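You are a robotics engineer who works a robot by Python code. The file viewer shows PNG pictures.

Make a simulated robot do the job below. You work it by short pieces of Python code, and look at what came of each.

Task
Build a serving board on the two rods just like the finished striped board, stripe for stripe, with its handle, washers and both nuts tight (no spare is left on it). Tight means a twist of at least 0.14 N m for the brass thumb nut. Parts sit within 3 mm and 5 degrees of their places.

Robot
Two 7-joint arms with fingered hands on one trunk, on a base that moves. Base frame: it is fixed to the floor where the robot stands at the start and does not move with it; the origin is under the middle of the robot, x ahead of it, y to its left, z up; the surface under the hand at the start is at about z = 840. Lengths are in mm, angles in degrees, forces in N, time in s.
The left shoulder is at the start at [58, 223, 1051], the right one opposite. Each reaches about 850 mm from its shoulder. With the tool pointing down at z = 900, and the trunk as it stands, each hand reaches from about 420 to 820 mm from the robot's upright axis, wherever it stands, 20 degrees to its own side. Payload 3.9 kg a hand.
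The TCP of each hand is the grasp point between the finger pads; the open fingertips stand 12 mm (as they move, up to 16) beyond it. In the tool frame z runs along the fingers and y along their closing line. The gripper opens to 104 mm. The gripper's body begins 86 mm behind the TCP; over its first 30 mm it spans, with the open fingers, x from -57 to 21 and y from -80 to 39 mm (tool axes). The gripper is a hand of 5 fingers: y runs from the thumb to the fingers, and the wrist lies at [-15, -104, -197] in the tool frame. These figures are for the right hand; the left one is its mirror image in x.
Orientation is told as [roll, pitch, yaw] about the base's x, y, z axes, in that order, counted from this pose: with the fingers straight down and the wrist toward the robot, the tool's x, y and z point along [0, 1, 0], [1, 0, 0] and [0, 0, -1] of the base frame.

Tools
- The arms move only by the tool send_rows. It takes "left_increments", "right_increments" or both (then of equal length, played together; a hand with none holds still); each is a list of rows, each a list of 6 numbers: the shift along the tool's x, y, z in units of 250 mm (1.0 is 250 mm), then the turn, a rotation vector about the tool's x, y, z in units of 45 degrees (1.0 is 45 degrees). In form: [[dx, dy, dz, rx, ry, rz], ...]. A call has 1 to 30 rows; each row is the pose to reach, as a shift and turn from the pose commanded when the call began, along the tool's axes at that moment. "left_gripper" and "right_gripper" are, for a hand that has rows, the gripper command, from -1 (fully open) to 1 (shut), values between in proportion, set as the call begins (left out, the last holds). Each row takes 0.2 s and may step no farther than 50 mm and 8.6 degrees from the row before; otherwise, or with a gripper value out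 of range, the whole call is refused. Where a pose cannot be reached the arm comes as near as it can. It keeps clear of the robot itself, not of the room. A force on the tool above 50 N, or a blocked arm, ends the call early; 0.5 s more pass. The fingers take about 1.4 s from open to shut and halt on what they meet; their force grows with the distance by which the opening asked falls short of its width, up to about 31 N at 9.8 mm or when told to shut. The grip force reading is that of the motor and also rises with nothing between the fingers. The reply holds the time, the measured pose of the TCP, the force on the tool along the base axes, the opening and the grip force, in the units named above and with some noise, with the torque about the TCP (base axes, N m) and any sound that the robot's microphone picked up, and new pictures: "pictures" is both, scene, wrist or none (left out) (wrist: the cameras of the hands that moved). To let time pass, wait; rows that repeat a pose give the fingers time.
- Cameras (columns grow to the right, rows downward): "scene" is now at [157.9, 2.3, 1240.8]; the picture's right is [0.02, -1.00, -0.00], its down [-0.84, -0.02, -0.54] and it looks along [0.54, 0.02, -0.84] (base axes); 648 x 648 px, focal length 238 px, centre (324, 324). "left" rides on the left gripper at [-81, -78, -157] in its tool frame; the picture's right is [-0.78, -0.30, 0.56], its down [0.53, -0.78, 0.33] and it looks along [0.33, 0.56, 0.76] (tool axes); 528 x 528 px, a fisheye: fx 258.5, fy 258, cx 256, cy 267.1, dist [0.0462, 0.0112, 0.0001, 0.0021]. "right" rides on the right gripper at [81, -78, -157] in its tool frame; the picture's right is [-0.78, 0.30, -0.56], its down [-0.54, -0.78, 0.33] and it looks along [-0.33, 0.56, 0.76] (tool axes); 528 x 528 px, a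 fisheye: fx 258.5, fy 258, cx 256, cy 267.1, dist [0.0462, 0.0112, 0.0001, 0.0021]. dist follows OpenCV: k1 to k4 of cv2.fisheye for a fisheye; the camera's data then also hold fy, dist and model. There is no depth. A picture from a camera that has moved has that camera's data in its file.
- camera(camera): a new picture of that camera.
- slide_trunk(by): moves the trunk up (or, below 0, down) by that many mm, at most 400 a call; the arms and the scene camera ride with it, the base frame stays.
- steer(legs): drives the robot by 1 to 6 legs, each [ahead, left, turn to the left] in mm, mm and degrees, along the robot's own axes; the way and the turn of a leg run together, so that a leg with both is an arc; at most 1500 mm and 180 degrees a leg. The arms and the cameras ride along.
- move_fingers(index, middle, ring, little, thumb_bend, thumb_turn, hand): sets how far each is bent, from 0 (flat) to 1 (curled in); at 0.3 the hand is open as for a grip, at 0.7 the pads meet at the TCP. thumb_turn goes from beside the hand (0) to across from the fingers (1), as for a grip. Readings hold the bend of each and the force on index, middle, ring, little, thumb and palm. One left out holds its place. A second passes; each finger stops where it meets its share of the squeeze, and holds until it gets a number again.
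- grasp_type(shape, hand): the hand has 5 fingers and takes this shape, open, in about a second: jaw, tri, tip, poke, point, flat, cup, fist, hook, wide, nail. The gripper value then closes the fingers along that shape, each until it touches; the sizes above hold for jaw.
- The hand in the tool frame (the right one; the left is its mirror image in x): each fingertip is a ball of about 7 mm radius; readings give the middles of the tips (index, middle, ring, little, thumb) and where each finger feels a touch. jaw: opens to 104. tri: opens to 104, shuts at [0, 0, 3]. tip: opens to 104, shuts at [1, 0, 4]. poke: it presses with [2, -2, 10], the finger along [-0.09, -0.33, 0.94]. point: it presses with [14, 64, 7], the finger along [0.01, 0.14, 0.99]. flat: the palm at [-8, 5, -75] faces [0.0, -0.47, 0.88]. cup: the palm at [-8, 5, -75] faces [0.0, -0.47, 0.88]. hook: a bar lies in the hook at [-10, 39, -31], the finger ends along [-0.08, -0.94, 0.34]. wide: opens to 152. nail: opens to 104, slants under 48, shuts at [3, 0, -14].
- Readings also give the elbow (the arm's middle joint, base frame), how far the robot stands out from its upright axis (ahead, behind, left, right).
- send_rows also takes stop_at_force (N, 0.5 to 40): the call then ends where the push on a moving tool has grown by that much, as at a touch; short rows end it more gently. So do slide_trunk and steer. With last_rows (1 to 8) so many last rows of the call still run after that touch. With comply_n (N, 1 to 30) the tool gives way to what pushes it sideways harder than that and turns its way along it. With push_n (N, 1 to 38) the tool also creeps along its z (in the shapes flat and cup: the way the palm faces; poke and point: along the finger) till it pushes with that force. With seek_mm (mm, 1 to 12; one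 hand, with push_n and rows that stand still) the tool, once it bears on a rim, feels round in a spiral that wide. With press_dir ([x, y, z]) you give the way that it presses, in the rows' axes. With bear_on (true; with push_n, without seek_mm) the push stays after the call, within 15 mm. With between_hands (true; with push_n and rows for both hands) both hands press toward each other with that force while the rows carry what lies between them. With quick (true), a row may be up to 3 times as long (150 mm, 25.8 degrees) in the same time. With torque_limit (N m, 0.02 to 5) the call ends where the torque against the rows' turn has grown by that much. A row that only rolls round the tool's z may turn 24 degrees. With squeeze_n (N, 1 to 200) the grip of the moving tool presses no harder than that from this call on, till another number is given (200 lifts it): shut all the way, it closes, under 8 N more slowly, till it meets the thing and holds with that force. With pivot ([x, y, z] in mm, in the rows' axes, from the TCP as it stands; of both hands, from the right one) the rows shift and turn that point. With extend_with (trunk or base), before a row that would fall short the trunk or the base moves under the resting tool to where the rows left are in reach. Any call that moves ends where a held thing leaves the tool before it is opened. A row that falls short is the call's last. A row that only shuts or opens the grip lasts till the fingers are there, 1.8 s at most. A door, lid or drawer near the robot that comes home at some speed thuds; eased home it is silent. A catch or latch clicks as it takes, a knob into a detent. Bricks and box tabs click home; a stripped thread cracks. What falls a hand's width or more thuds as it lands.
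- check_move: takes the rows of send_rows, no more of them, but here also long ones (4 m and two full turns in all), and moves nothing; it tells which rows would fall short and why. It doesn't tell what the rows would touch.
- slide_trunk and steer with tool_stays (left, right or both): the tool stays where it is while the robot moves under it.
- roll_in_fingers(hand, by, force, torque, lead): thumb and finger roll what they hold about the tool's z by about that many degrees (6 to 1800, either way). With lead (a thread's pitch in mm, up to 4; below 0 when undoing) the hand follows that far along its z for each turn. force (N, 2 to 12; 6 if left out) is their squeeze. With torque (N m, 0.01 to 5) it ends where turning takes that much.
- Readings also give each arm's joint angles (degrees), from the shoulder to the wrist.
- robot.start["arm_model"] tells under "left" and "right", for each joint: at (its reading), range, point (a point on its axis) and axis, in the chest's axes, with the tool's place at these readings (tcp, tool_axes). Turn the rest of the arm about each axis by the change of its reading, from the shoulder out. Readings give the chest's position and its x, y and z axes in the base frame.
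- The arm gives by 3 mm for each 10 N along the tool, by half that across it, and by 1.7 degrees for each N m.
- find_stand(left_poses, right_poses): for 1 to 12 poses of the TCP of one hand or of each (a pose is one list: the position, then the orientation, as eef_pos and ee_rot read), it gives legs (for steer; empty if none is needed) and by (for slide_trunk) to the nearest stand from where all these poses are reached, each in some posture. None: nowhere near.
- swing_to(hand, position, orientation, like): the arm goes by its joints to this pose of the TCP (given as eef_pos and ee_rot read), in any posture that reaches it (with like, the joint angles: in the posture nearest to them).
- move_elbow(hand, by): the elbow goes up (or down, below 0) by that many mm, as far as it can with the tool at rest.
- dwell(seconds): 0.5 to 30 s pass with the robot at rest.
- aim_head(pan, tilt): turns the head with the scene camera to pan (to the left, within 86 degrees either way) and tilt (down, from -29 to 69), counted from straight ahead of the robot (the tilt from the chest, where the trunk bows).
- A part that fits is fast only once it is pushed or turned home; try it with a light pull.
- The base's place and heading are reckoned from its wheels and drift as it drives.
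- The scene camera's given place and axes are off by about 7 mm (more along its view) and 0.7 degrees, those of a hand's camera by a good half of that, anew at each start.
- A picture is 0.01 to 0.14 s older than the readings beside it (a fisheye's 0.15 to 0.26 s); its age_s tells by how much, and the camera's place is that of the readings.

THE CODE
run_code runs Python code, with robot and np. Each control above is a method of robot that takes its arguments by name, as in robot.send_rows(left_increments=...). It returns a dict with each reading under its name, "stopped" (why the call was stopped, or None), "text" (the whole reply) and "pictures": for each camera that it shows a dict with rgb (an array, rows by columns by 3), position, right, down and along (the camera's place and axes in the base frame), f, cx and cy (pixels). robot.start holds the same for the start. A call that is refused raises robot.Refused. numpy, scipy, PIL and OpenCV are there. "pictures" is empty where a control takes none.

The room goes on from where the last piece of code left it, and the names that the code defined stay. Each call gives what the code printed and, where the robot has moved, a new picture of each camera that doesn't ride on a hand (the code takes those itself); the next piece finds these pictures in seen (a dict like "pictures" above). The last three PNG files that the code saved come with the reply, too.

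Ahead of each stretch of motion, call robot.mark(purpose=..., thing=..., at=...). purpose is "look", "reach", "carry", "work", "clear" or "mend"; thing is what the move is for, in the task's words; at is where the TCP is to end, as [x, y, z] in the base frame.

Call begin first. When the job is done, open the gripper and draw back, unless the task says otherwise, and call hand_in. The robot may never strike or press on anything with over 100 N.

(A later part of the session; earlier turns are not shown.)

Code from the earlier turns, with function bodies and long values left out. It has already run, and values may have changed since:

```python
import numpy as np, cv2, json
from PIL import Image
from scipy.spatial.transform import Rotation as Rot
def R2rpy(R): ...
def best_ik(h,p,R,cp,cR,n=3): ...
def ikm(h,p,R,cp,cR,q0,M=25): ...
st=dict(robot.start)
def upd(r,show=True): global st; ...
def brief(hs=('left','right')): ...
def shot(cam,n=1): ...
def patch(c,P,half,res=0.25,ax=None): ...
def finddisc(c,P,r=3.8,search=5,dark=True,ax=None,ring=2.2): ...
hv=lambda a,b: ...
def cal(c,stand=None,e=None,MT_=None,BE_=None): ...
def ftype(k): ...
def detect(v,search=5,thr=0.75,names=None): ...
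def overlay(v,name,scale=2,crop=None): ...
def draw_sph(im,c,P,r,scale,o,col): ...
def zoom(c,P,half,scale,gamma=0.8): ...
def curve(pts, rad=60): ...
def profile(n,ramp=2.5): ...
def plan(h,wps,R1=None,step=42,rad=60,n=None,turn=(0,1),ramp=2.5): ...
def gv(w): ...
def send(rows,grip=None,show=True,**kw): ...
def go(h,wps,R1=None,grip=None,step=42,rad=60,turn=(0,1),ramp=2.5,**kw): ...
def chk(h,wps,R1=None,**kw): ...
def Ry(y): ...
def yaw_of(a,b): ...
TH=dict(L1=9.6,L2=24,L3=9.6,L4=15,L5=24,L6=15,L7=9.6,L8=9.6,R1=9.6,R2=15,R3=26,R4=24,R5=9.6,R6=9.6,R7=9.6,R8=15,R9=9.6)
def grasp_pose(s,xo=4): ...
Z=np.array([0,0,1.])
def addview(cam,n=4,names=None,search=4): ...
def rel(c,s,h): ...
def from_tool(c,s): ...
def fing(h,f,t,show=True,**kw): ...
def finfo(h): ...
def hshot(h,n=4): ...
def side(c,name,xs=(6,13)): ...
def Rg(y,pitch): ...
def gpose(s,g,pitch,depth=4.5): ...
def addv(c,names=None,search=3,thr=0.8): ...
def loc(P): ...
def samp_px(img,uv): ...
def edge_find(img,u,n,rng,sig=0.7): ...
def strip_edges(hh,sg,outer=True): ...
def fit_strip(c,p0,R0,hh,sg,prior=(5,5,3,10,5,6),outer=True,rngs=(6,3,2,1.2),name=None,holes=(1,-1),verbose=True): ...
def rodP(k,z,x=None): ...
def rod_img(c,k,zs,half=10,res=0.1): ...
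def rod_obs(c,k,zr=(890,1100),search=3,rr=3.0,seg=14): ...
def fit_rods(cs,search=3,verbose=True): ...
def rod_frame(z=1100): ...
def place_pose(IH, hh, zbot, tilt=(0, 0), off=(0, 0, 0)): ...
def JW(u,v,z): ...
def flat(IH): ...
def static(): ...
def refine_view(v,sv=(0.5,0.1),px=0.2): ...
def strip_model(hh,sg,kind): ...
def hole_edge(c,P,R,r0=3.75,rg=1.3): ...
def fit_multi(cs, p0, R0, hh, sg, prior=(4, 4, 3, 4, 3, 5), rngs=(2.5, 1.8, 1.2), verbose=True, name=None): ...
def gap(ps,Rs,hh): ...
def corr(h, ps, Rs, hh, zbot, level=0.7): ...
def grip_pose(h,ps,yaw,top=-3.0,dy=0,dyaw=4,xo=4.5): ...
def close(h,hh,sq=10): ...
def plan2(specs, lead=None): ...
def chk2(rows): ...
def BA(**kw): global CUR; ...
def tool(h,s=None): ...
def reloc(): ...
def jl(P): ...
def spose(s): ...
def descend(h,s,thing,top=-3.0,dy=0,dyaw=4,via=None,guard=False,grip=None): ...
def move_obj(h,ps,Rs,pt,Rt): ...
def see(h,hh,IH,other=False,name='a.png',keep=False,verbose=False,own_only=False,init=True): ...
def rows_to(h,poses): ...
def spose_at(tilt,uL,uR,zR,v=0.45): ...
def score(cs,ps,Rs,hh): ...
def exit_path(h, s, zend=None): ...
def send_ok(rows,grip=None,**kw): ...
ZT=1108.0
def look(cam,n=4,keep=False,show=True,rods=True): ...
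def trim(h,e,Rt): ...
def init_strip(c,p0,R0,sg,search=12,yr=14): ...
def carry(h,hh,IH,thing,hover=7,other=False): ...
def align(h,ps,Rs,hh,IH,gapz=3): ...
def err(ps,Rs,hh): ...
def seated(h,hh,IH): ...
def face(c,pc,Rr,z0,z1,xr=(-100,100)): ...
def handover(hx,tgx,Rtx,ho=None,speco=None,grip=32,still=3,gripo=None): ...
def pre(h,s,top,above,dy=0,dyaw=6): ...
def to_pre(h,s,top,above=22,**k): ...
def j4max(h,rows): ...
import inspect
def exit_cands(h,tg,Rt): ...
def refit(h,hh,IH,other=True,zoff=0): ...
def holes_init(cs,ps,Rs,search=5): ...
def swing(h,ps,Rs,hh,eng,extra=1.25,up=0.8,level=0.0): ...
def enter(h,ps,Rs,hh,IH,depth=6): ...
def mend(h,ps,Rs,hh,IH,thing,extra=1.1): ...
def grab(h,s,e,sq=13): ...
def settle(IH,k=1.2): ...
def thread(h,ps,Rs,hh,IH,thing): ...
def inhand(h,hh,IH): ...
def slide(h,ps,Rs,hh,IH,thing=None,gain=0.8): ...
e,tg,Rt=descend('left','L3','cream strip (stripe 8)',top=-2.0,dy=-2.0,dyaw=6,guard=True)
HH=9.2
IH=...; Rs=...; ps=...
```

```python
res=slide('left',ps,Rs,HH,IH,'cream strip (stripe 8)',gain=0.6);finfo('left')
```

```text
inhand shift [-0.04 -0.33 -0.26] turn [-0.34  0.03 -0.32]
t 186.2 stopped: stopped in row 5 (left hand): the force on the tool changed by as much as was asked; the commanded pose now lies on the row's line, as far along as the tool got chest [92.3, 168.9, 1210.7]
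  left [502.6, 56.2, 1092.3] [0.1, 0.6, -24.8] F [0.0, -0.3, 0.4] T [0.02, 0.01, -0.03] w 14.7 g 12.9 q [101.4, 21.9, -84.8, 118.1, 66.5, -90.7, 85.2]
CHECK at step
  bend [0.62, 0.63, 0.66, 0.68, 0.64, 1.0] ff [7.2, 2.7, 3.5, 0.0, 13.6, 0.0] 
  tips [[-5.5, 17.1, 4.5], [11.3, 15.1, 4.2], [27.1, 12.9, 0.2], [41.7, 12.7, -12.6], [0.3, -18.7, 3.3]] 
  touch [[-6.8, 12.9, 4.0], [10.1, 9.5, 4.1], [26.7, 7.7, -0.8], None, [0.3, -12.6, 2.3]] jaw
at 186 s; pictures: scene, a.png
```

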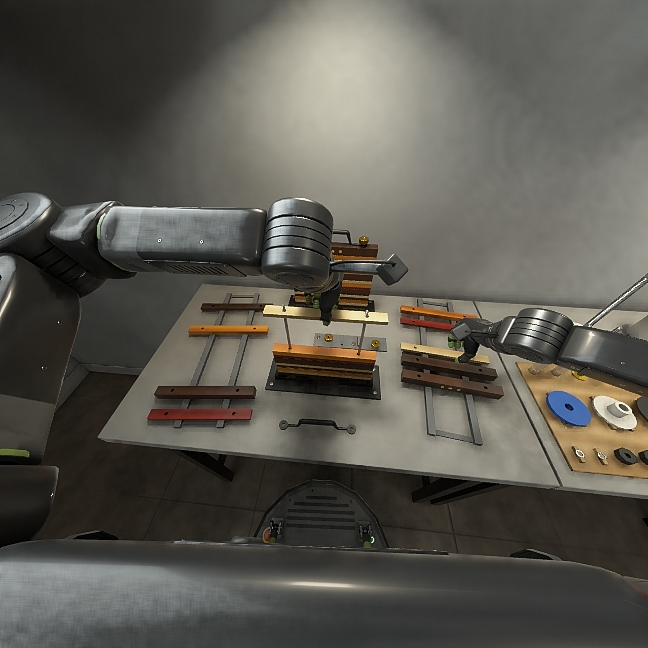

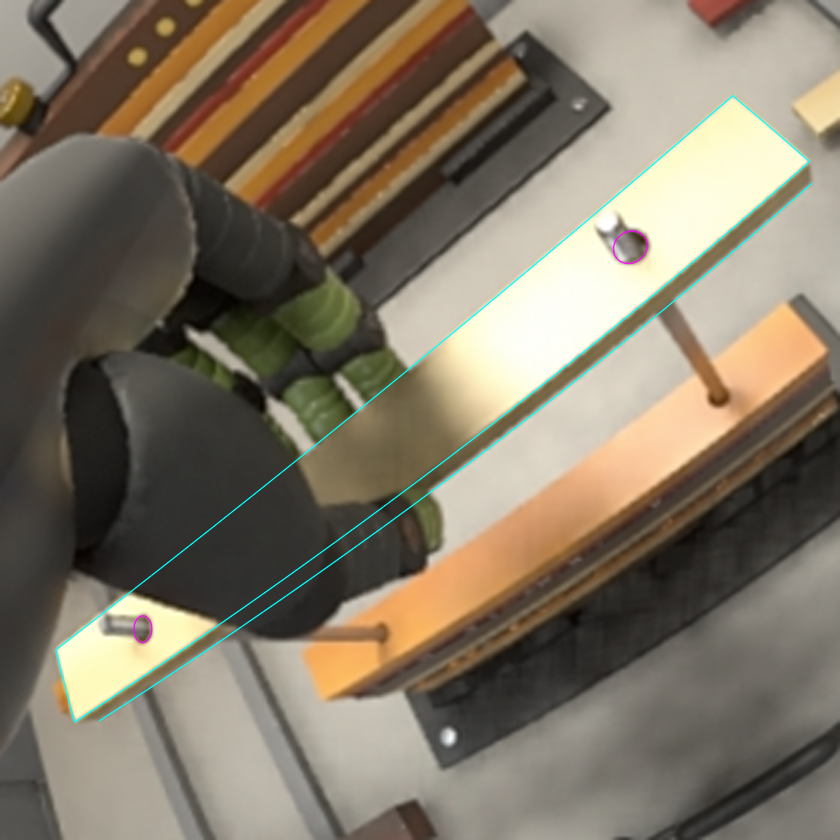

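```python
ps,Rs,IH,cs=refit('left',HH,IH,other=False)
if err(ps,Rs,HH)<2.2: res=slide('left',ps,Rs,HH,IH,'cream strip (stripe 8)',gain=1.0);finfo('left')
```

```text
left 18 rms 0.13 rod 13 [ 0.16 -0.47  0.36  0.03  0.03  0.01]
  fit [-0.02 -0.01 -0.02 -0.17  0.01 -0.  ] sd [0.26 0.2  0.32 1.32 0.21 0.11]
     own bias [-0.11 -0.25  0.03] mad 0.08 holes [-0.13 -0.12]
     scene bias [-0.04 -0.37 -0.11] mad 0.13 holes [-0.32 -0.01]
  strip [ 504.05   59.95 1094.61] [  0.19  -1.94 -17.79] gap(v,u,z) L,R [ -1.17  -0.46 -22.32  -1.24  -0.07 -22.85] 
  in hand [ 5.54 -0.01 -2.56] [-2.52  0.2  -7.21]
  inhand shift [-0.18  0.29  0.53] turn [ 0.48  0.74 -0.37]
t 190.2 stopped: stopped in row 5 (left hand): the force on the tool changed by as much as was asked; the commanded pose now lies on the row's line, as far along as the tool got chest [91.8, 168.7, 1212.5]
  left [502.9, 55.5, 974.2] [-0.2, 1.5, -24.8] F [-0.4, 0.1, 1.3] T [-0.04, -0.02, 0.01] w 14.7 g 12.9 q [88.8, 22.2, -95.3, 119.2, 49.5, -84.4, 90.1]
  >> ["left joints allow a turn about the tool's z of: [230.0, -100.0]", "stopped in row 5 (left hand): the force on the tool changed by as much as was asked; the commanded pose now lies on the row's line, as far along as the tool got"]
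   left 20 rms 0.17 rod 0 [-0.83  0.45  0.67  0.14 -0.12  0.02]
  seated top 976.6 expected 976.6 [  0.15  -1.05 -17.46] TCP z 974.3 in hand [ 5.55 -0.11 -2.39]
  bend [0.62, 0.63, 0.66, 0.68, 0.64, 1.0] ff [7.5, 2.9, 3.3, 0.1, 13.4, 0.1] 
  tips [[-5.5, 17.1, 4.5], [10.7, 15.3, 4.4], [27.1, 12.9, 0.2], [41.7, 12.7, -12.6], [0.3, -18.7, 3.3]] 
  touch [[-6.3, 12.3, 5.4], [9.9, 10.4, 4.1], [26.9, 7.7, -0.2], None, [0.8, -13.2, 2.6]] jaw
at 190 s; pictures: scene, a.png
```

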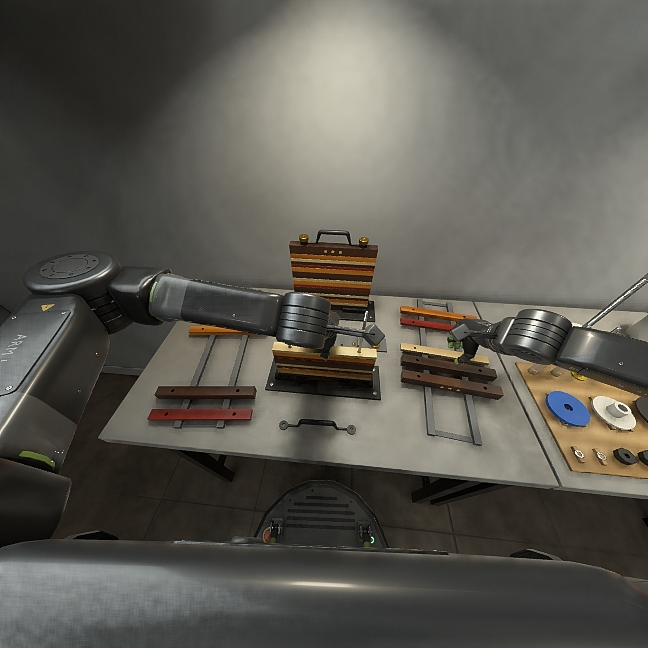

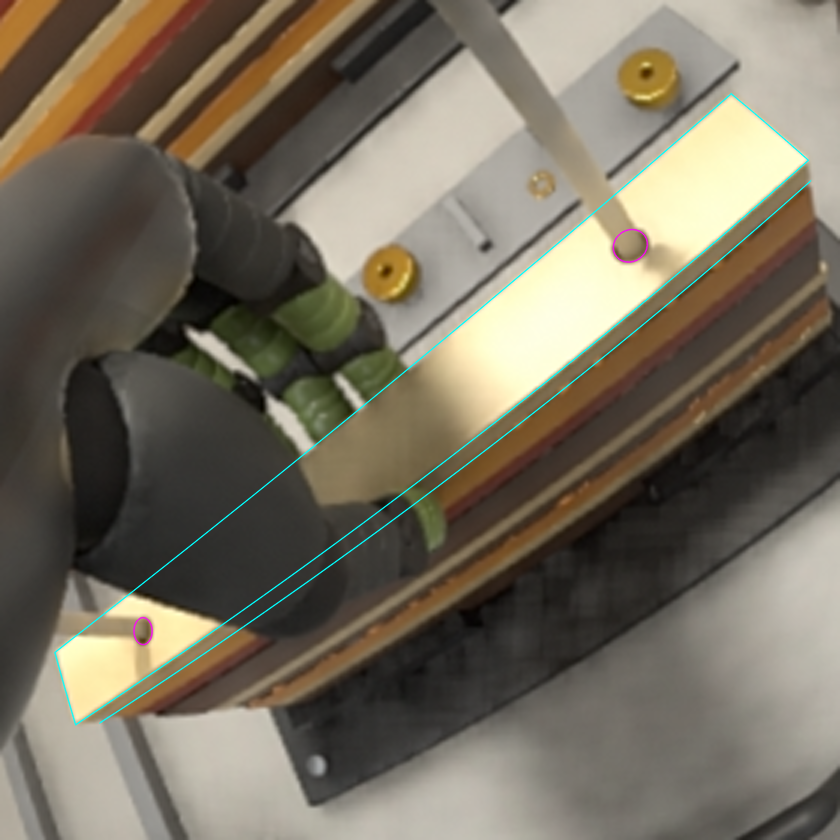

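```python
STACK=976.6
for k in ['R5','L7','R7']: TH[k]=9.2
tgl,Rtl=pre('left','L7',-2.0,50)
robot.mark(purpose='clear',thing='cream strip (stripe 8)',at=tgl.round(1).tolist())
sp=to_pre('right','R4',-6.5,above=24,dy=-0.5)
r=handover('left',tgl,Rtl,'right',sp,grip=32,gripo=29.5)
c=look('right');p,R=tool('right');ps_,y_=spose('R4');print(R.T@(ps_-p),R2rpy(R),y_);finfo('right')
im,o=zoom(c,ps_,150,3);Image.fromarray(im).save('a.png')
```

```text
exit path 0 23
t 196.6 stopped: None chest [92.3, 169.8, 1216.8]
  left [821.7, 287.9, 911.8] [-0.3, 0.2, -19.0] F [-0.2, 1.0, -0.1] T [0.05, -0.01, 0.0] w 32.3 g 0.1 q [76.5, 40.7, -84.1, 64.6, 66.5, -47.9, 26.1]
  right [457.2, -261.9, 897.4] [0.1, -0.1, -18.4] F [-0.6, -0.3, -0.3] T [0.03, -0.01, 0.02] w 28.0 g 0.1 q [85.9, 73.7, -108.5, 118.8, -140.0, 51.6, -109.7]
  >> ["left joints allow a turn about the tool's z of: [50.0, -90.0]", "right joints allow a turn about the tool's z of: [320.0, -30.0]"]
   right 9 rms 0.13 rod 0 [-0.42  0.33  0.82  0.03 -0.   -0.03]
[-6.58 -1.15 18.74] [  0.1   -0.11 -18.52] -24.616073438119102
  bend [0.58, 0.59, 0.58, 0.59, 0.59, 1.0] ff [0.0, 0.0, 0.0, 0.0, 0.1, 0.0] 
  tips [[5.9, 22.1, 4.5], [-10.6, 21.6, 3.7], [-26.9, 22.9, -0.1], [-42.9, 24.1, -11.5], [0.4, -22.8, 3.1]] 
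  touch None jaw
at 197 s; pictures: scene, a.png
```

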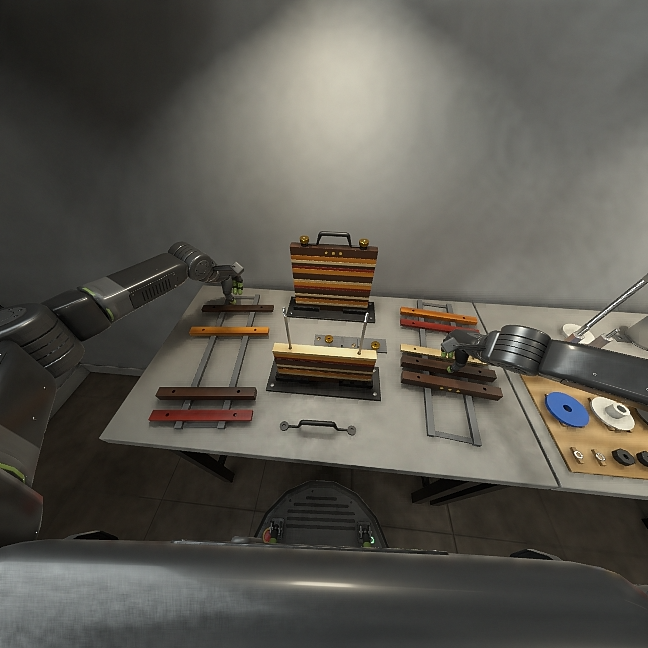

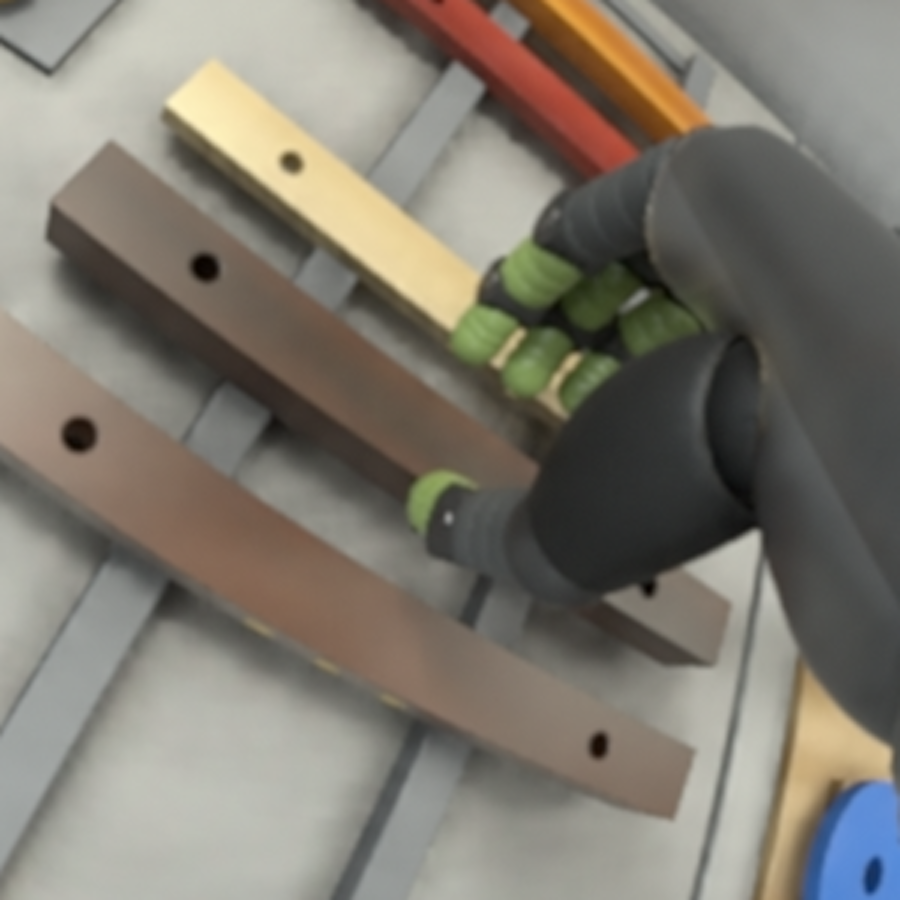

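```python
e,tg,Rt=descend('right','R4','thick dark strip (stripe 9)',top=-6.5,dy=0,dyaw=6,guard=True)
if not st['stopped'] and np.linalg.norm(e[:2])<2.2 and abs(e[2])<2.5: ps,Rs,IH=grab('right','R4',e,sq=14)
```

```text
t 198.1 stopped: None chest [92.3, 169.7, 1216.8]
  right [454.0, -262.7, 869.5] [0.2, 0.0, -18.3] F [0.3, 0.5, 0.3] T [0.01, 0.01, -0.04] w 28.0 g 0.1 q [82.2, 72.5, -109.2, 116.9, -144.4, 49.2, -106.6]
  >> ["right joints allow a turn about the tool's z of: [320.0, -30.0]"]
  bend [0.58, 0.59, 0.58, 0.59, 0.59, 1.0] ff [0.1, 0.1, 0.0, 0.1, 0.1, 0.0] 
  tips [[5.9, 22.1, 4.5], [-10.6, 21.6, 3.7], [-26.9, 22.9, -0.1], [-42.9, 24.1, -11.5], [0.4, -22.8, 3.1]] 
  touch None jaw
   right 3 rms 0.17 rod 0 [ 2.   -1.7  -1.04  0.01  0.08  0.02]
  off target (x,y,z tool) [-0.12 -0.4  -0.91] [-0.06  0.15 -0.12]
t 199.4 stopped: None chest [92.3, 169.8, 1216.8]
  right [454.2, -262.8, 870.0] [0.2, 0.0, -18.3] F [0.5, 0.2, 0.3] T [0.01, 0.02, -0.01] w 15.5 g 13.6 q [82.3, 72.5, -109.2, 116.9, -144.5, 49.2, -106.6]
  >> ["right joints allow a turn about the tool's z of: [320.0, -30.0]"]
  bend [0.62, 0.64, 0.66, 0.69, 0.63, 1.0] ff [8.7, 3.2, 3.0, 0.0, 14.7, 0.0] 
  tips [[6.0, 17.4, 5.2], [-11.0, 14.7, 4.1], [-27.8, 11.9, 0.6], [-42.9, 10.9, -11.9], [1.0, -17.8, 3.0]] 
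  touch [[7.2, 12.0, 5.5], [-9.9, 9.7, 4.3], [-26.5, 6.7, 0.7], None, [0.0, -12.9, 3.5]] jaw
   right 8 rms 0.13 rod 0 [-0.03 -1.1  -0.14 -0.01  0.11  0.  ]
  strip [ 451.28 -268.1   877.45] [ -0.12  -0.52 -26.81] gap(v,u,z) L,R [-330.61   62.75 -254.71 -328.76   38.03 -254.38] 
  in hand [-5.08 -0.07 -6.81] [-0.46 -0.27  8.3 ]
at 199 s; pictures: scene, a.png
```

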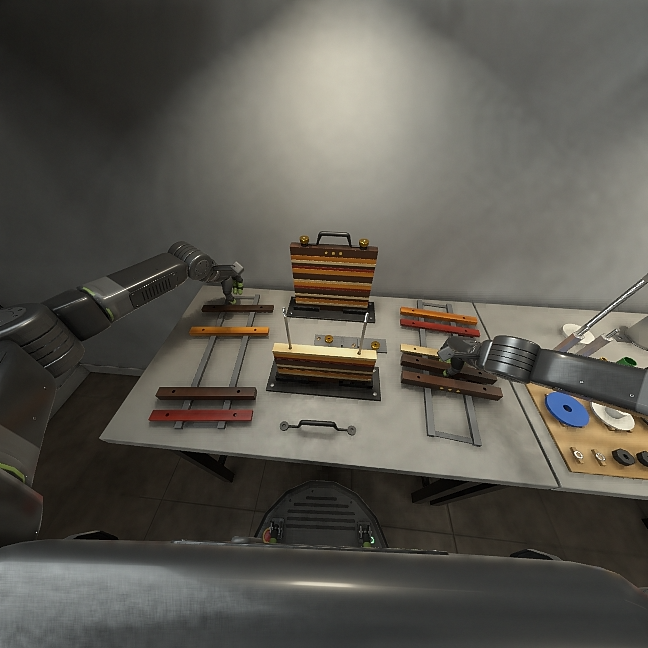

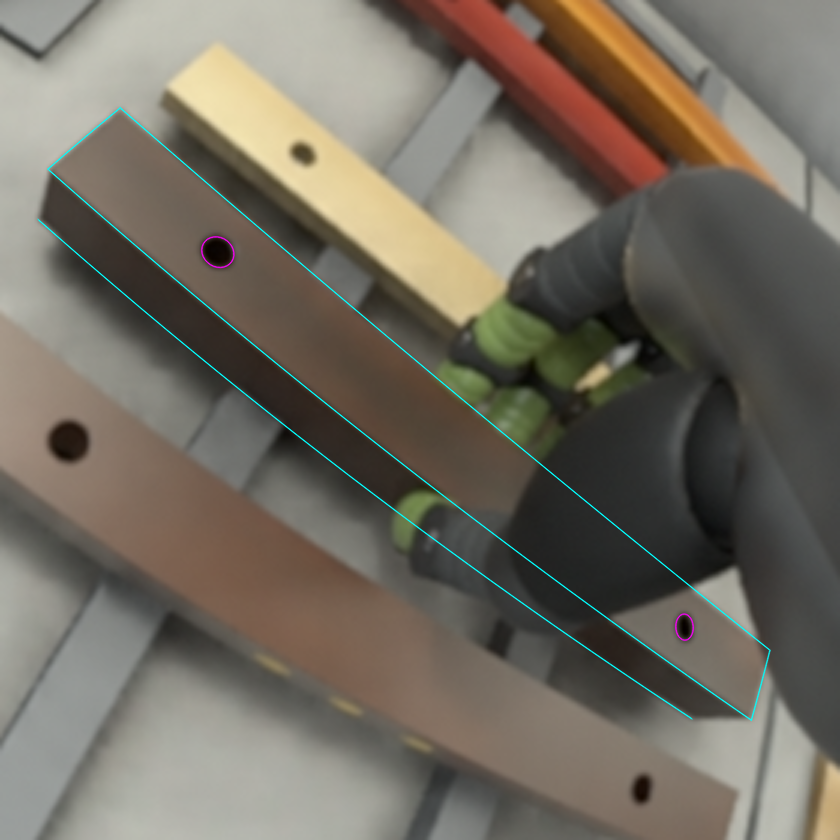

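```python
HH=24
ps,Rs,IH=carry('right',HH,settle(IH,1.0),'thick dark strip (stripe 9)')
if gap(ps,Rs,HH)[:,2].min()>3 and err(ps,Rs,HH)<6: ps,Rs,IH,ok=thread('right',ps,Rs,HH,IH,'')
```

```text
t 204.4 stopped: None chest [93.1, 171.6, 1215.0]
  right [508.1, 67.2, 1131.3] [0.0, 0.3, -10.4] F [-0.5, 0.1, -0.7] T [0.0, 0.0, -0.02] w 15.0 g 14.1 q [115.2, 21.3, -92.2, 115.9, -103.6, 86.8, -88.3]
  >> ["right joints allow a turn about the tool's z of: [310.0, -60.0]"]
  bend [0.63, 0.64, 0.66, 0.69, 0.63, 1.0] ff [8.6, 2.5, 4.1, 0.1, 15.3, 0.0] 
  tips [[7.2, 16.1, 4.6], [-12.1, 13.6, 3.6], [-27.8, 11.9, 0.6], [-42.9, 10.9, -11.9], [-0.3, -18.0, 3.1]] 
  touch [[8.1, 12.1, 4.9], [-11.1, 9.4, 3.6], [-26.2, 7.3, 1.4], None, [0.9, -12.4, 2.7]] jaw
   right 15 rms 0.09 rod 14 [-0.13 -0.78  0.3  -0.11  0.2  -0.03]
   scene 19 rms 0.11 rod 14 [-0.5  -0.09  0.16 -0.01  0.04 -0.02]
  fit [-0.11 -0.17 -0.16 -0.88  0.32 -0.19] sd [0.12 0.19 0.33 0.79 0.18 0.1 ]
     own bias [-0.35 -0.11  0.06] mad 0.09 holes [-0.04  0.14  0.19 -0.07]
     scene bias [ 0.08 -0.04 -0.22] mad 0.18 holes [-0.51 -0.   -0.17  0.05]
  strip [ 505.57   61.12 1138.54] [ -0.16  -1.11 -17.78] gap(v,u,z) L,R [0.31 0.78 6.32 0.24 1.19 6.77] 
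  in hand [-5.27 -0.96 -6.97] [-1.36 -0.01  7.11]
   right 15 rms 0.10 rod 12 [ 0.05 -0.3   0.71 -0.11  0.18 -0.05]
  strip [ 505.08   60.69 1134.7 ] [ -1.43  -1.19 -17.75] gap(v,u,z) L,R [-0.81  0.47  0.71 -0.83  0.88  4.71] 
  in hand [-4.89 -0.79 -6.92] [-1.39 -1.28  7.12]
err 1.212559595332383
t 206.4 stopped: None chest [93.2, 171.5, 1215.0]
  right [508.5, 66.3, 1119.3] [0.7, 0.8, -10.9] F [0.0, -0.6, -1.0] T [0.0, -0.02, 0.0] w 15.1 g 13.7 q [113.8, 21.7, -92.9, 116.8, -104.7, 86.0, -86.7]
  >> ["right joints allow a turn about the tool's z of: [310.0, -60.0]"]
   right 14 rms 0.09 rod 12 [-0.04  0.75 -0.04 -0.11 -0.01  0.02]
  fit [-0.    0.    0.01  0.02  0.    0.  ] sd [0.1  0.16 0.25 0.67 0.15 0.09]
     own bias [-0.25 -0.03  0.  ] mad 0.08 holes [-0.07 -0.02  0.09 -0.06]
     scene bias [-0.07 -0.04 -0.05] mad 0.13 holes [0.02 0.03 0.16 0.06]
  strip [ 504.6    60.56 1125.73] [ -0.44  -0.76 -18.17] gap(v,u,z) L,R [-0.65  0.44 -6.88 -0.71 -0.26 -5.65] 
  in hand [-4.91 -0.81 -6.81] [-1.66 -1.11  7.04]
  ENTER ok dtilt 0.19
at 206 s; pictures: scene, a.png
```

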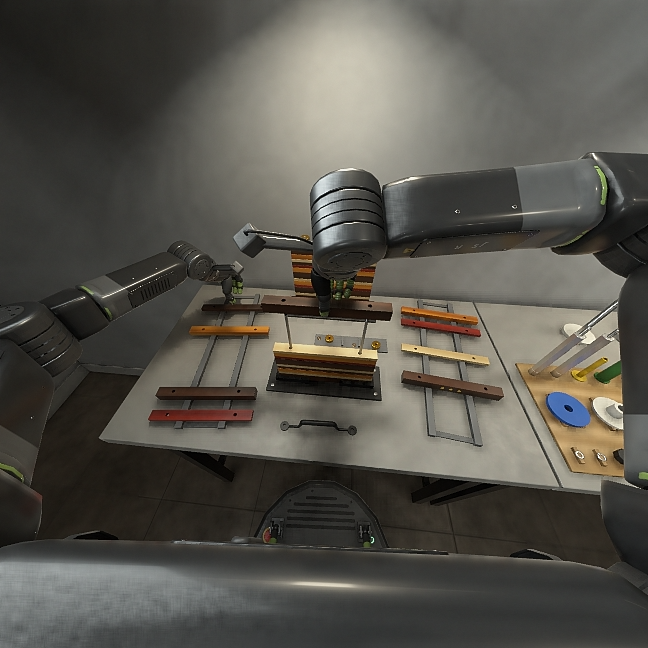

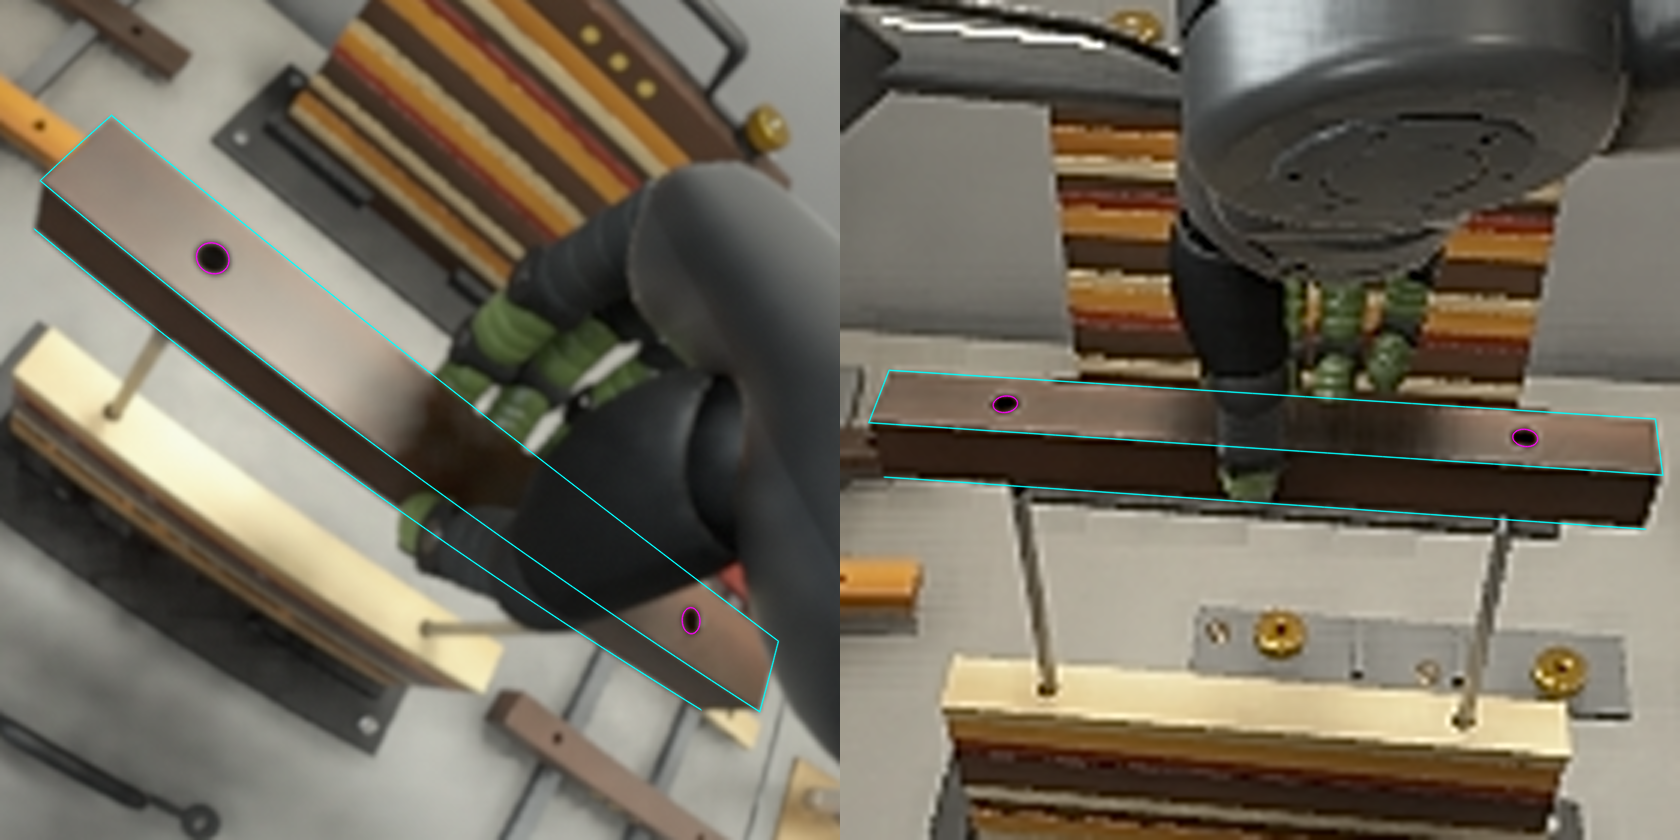

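```python
def home(h,ps,Rs,hh,IH,thing,gain=0.9):
    res=slide(h,ps,Rs,hh,IH,thing,gain=gain)
    if res is None and st[h+'_gripper_width']>13:
        ps,Rs,IH,cs=refit(h,hh,IH,other=False);g=gap(ps,Rs,hh)
        if err(ps,Rs,hh)<2.2 and abs(g[:,2].max()+22.5)<1.6 and g[:,2].min()>-26: res=slide(h,ps,Rs,hh,IH,thing,gain=1.0)
    finfo(h);return res,ps,Rs,IH
res,ps,Rs,IH=home('right',ps,Rs,HH,IH,'thick dark strip (stripe 9)')
```

```text
inhand shift [-0.47  0.13  0.41] turn [ 0.19  3.1  -0.03]
t 208.2 stopped: stopped in row 5 (right hand): the force on the tool changed by as much as was asked; the commanded pose now lies on the row's line, as far along as the tool got chest [93.1, 171.3, 1215.0]
  right [509.3, 67.1, 1098.9] [1.2, 1.0, -10.6] F [-0.8, -0.6, -0.2] T [0.07, -0.03, -0.01] w 15.0 g 13.8 q [111.6, 22.0, -94.5, 118.1, -107.8, 84.5, -85.3]
CHECK at step
   right 15 rms 0.11 rod 9 [ 0.15  2.11  0.05  0.13 -0.08 -0.03]
  fit [-0.01 -0.   -0.01 -0.    0.01 -0.  ] sd [0.23 0.31 0.48 0.78 0.21 0.11]
     own bias [-0.24 -0.01 -0.01] mad 0.05 holes []
     scene bias [-0.11 -0.11 -0.01] mad 0.12 holes []
  strip [ 504.85   60.41 1104.79] [  3.4   -0.62 -17.61] gap(v,u,z) L,R [  0.76  -0.19 -22.42   0.97   0.79 -31.91] 
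  in hand [-5.49 -0.89 -6.7 ] [-1.84  2.13  6.9 ]
  bend [0.63, 0.64, 0.67, 0.69, 0.63, 1.0] ff [8.9, 2.2, 4.3, 0.0, 15.4, 0.0] 
  tips [[7.2, 16.1, 4.6], [-10.9, 14.1, 3.8], [-26.9, 12.0, 0.1], [-42.9, 10.9, -11.9], [-0.3, -18.0, 3.1]] 
  touch [[7.0, 12.5, 5.3], [-9.7, 8.7, 4.2], [-26.7, 8.2, 0.3], None, [-1.3, -13.5, 2.6]] jaw
at 208 s; pictures: scene, a.png
```

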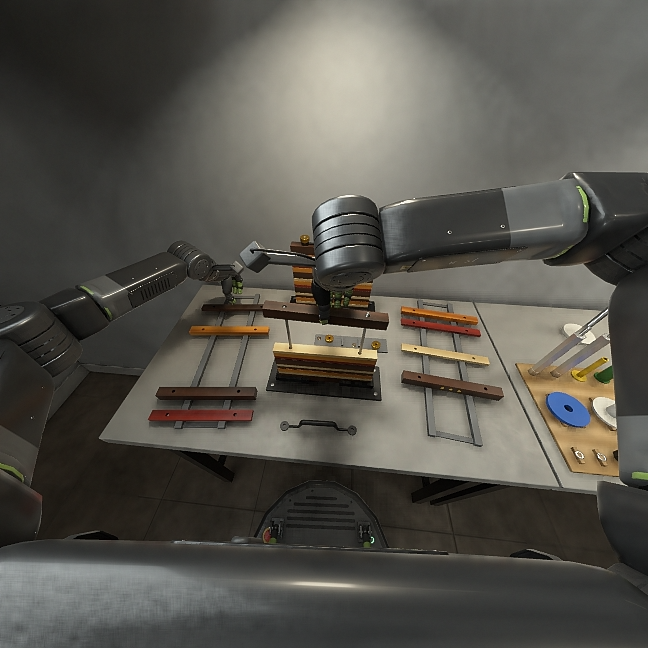

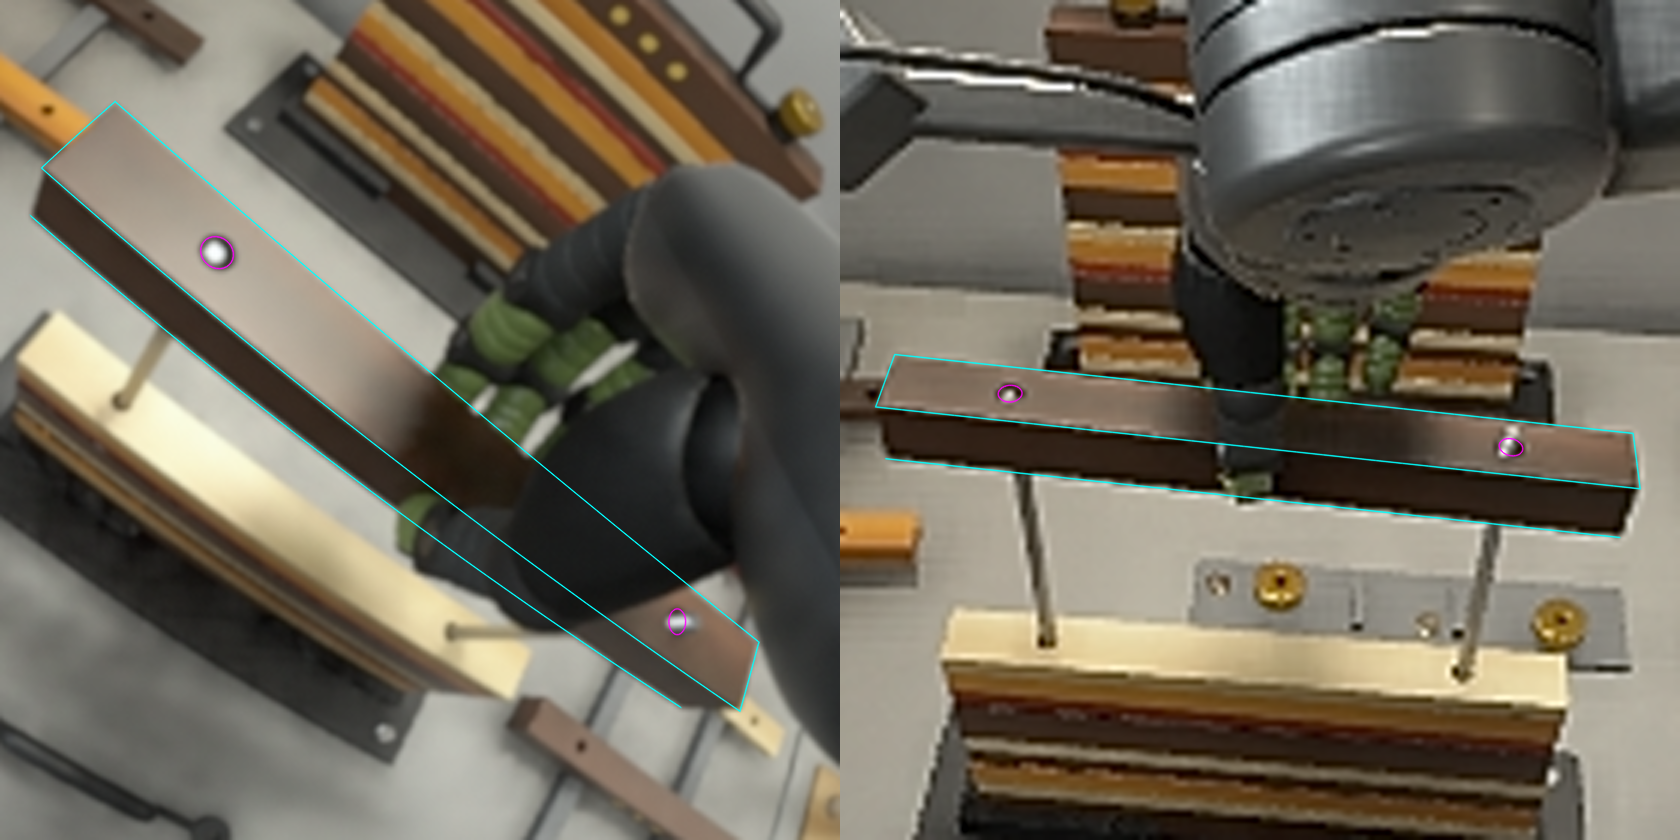

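```python
def unhook(h,ps,Rs,hh,IH,thing,level=0.45):
    g=gap(ps,Rs,hh);i=int(np.argmax(g[:,2]));d=abs(g[0,2]-g[1,2])/2
    zb=ZT+g[i,2]-d*(1-level)
    p1,R1_=corr(h,ps,Rs,hh,zb,level=level);print('move',p1-tool(h)[0],np.degrees(Rot.from_matrix(tool(h)[1].T@R1_).as_rotvec()))
    robot.mark(purpose='work',thing=thing,at=p1.round(1).tolist())
    rows=plan(h,[p1],R1_,n=2,ramp=1);r=send({h:rows+[rows[-1]]*3},show=False)
    ps,Rs,IH,cs=refit(h,hh,IH,other=False);return ps,Rs,IH
ps,Rs,IH=unhook('right',ps,Rs,HH,IH,'thick dark strip (stripe 9)')
```

```text
move [-0.31 -0.33  2.02] [ 0.33 -1.49  0.37]
   right 14 rms 0.09 rod 11 [ 0.12  0.34  0.24 -0.05  0.08 -0.05]
  fit [ 0.01  0.01  0.01  0.01 -0.01  0.  ] sd [0.25 0.3  0.47 0.81 0.21 0.11]
     own bias [-0.21 -0.07 -0.04] mad 0.07 holes []
     scene bias [-0.12 -0.07  0.04] mad 0.14 holes []
  strip [ 504.65   60.63 1106.97] [ -0.44  -0.42 -18.06] gap(v,u,z) L,R [ -0.56   0.17 -25.65  -0.62  -0.23 -24.41] 
  in hand [-5.23 -0.78 -6.42] [-1.48  0.    6.9 ]
at 210 s; pictures: scene, a.png
```

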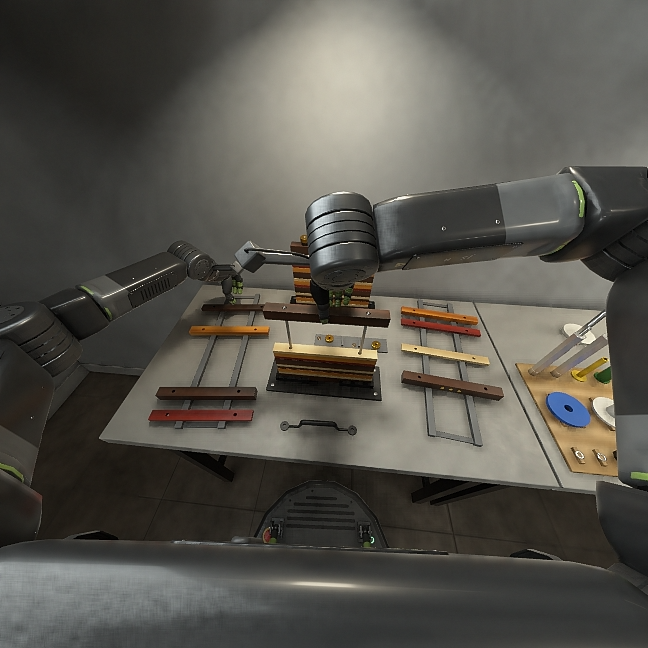

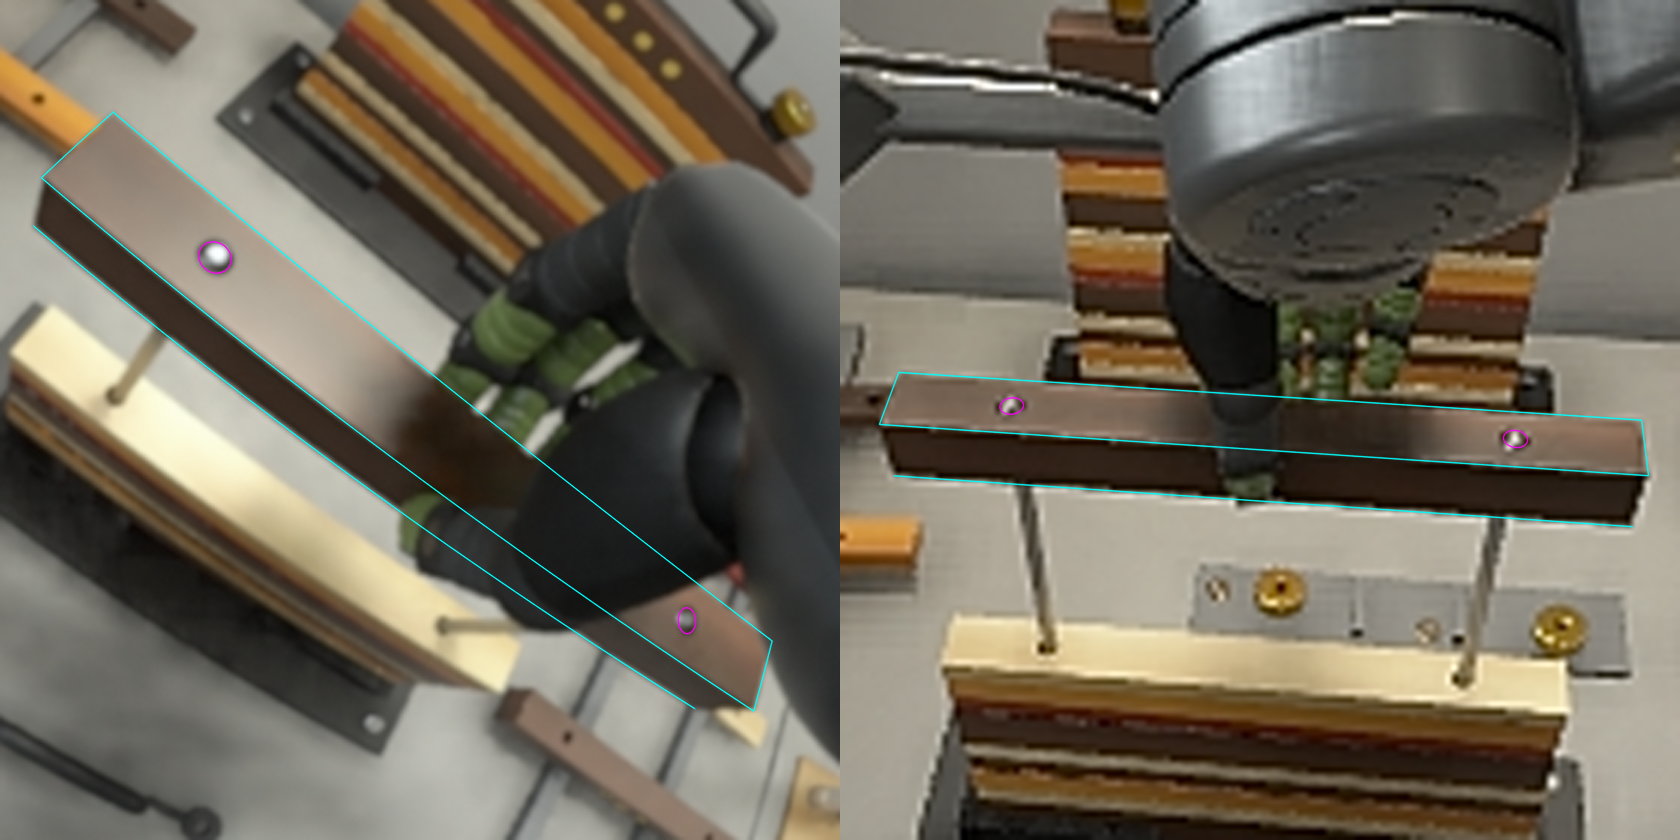

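```python
src=inspect.getsource(slide).replace("if zb>1082 and STACK<1070:","if gap(ps,Rs,hh)[:,2].max()>-23.6 and STACK<1070:").replace("d1=zb-1079;","d1=max(zb-1080,3);")
exec(src)
res=slide('right',ps,Rs,HH,IH,'thick dark strip (stripe 9)',gain=0.5);finfo('right')
```

```text
t 212.6 stopped: stopped in row 5 (right hand): the force on the tool changed by as much as was asked; the commanded pose now lies on the row's line, as far along as the tool got chest [93.2, 171.6, 1215.0]
  right [506.0, 65.9, 993.2] [-0.3, 1.1, -11.0] F [0.6, 0.1, 1.3] T [-0.01, -0.01, 0.03] w 15.8 g 14.2 q [101.5, 19.1, -104.4, 119.5, -122.7, 81.8, -77.3]
  >> ["right joints allow a turn about the tool's z of: [300.0, -60.0]", "stopped in row 5 (right hand): the force on the tool changed by as much as was asked; the commanded pose now lies on the row's line, as far along as the tool got"]
   right 13 rms 0.12 rod 0 [-0.48 -0.92  0.29  0.05  0.08 -0.08]
  seated top 999.9 expected 1000.6 [ -0.34  -0.86 -18.14] TCP z 993.2 in hand [-5.62 -0.79 -6.69]
  bend [0.63, 0.64, 0.67, 0.69, 0.62, 1.0] ff [8.7, 2.6, 3.2, 0.0, 14.3, 0.0] 
  tips [[4.9, 15.0, 4.2], [-10.9, 14.1, 3.8], [-26.9, 12.0, 0.1], [-42.9, 10.9, -11.9], [0.3, -19.2, 3.2]] 
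  touch [[5.9, 10.7, 5.4], [-9.4, 8.9, 4.1], [-26.7, 7.3, 0.2], None, [-1.3, -13.8, 3.1]] jaw
at 213 s; pictures: scene, a.png
```

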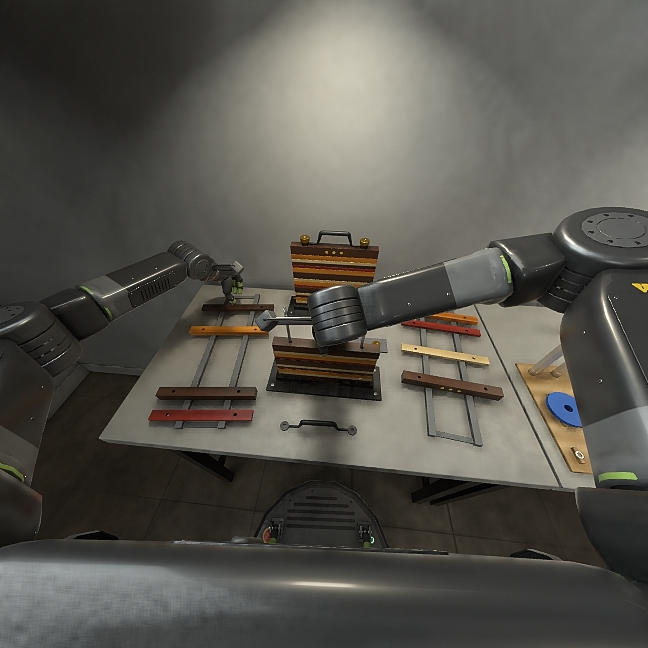

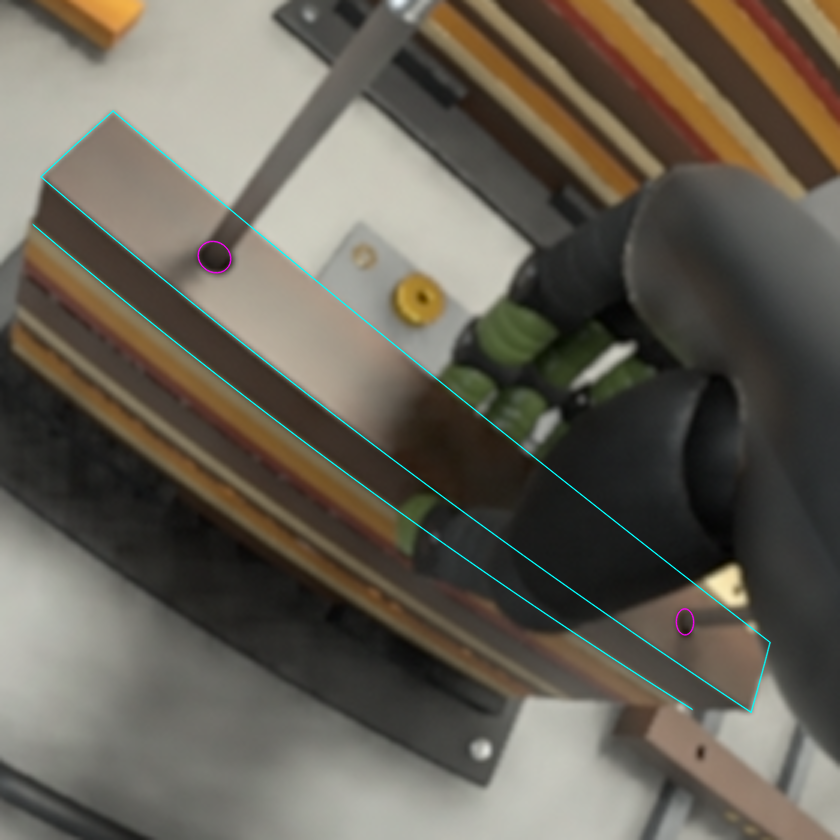

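```python
STACK=1000.2
tgr,Rtr=pre('right','R8',-5,28)
robot.mark(purpose='reach',thing='orange strip (stripe 10)',at=(tgr-28*Z).round(1).tolist())
r=handover('right',tgr,Rtr,grip=31)
c=look('right');p,R=tool('right');ps_,y_=spose('R8');print(R.T@(ps_-p),R2rpy(R),y_)
def remeasure(c,s,h='right'):
    sg=1 if h=='right' else -1;p0,y=spose(s)
    ps,Rs=fit_multi([(c,'own')],p0,Ry(y),TH[s],sg,name='a.png',verbose=False,prior=(4,4,0.2,0.3,0.1,4),rngs=(4,2.5,1.8,1.2))
    print(s,'moved',Ry(y).T@(ps-p0),R2rpy(Rs)[2]-y);return ps,Rs
a=remeasure(c,'R7');a=remeasure(c,'R8')
```

```text
exit path 0 24
t 219.2 stopped: None chest [92.7, 171.0, 1217.3]
  right [643.0, -349.7, 892.4] [0.0, 0.5, -18.6] F [0.4, -0.4, -0.3] T [0.03, -0.04, 0.05] w 28.5 g 0.0 q [82.1, 46.4, -99.1, 64.5, -109.4, 40.8, -145.7]
  >> ["right joints allow a turn about the tool's z of: [90.0, -10.0]"]
   right 3 rms 0.22 rod 0 [-0.93  0.81  1.2  -0.02  0.08  0.13]
[-3.01  2.46 21.81] [  0.     0.43 -18.9 ] -24.64578033477358
R7 moved [-0.12  0.48  0.12] 0.12948511204588797
R8 moved [-0.55 -0.8  -0.  ] -0.12991060888109018
at 219 s; pictures: scene, a.png
```

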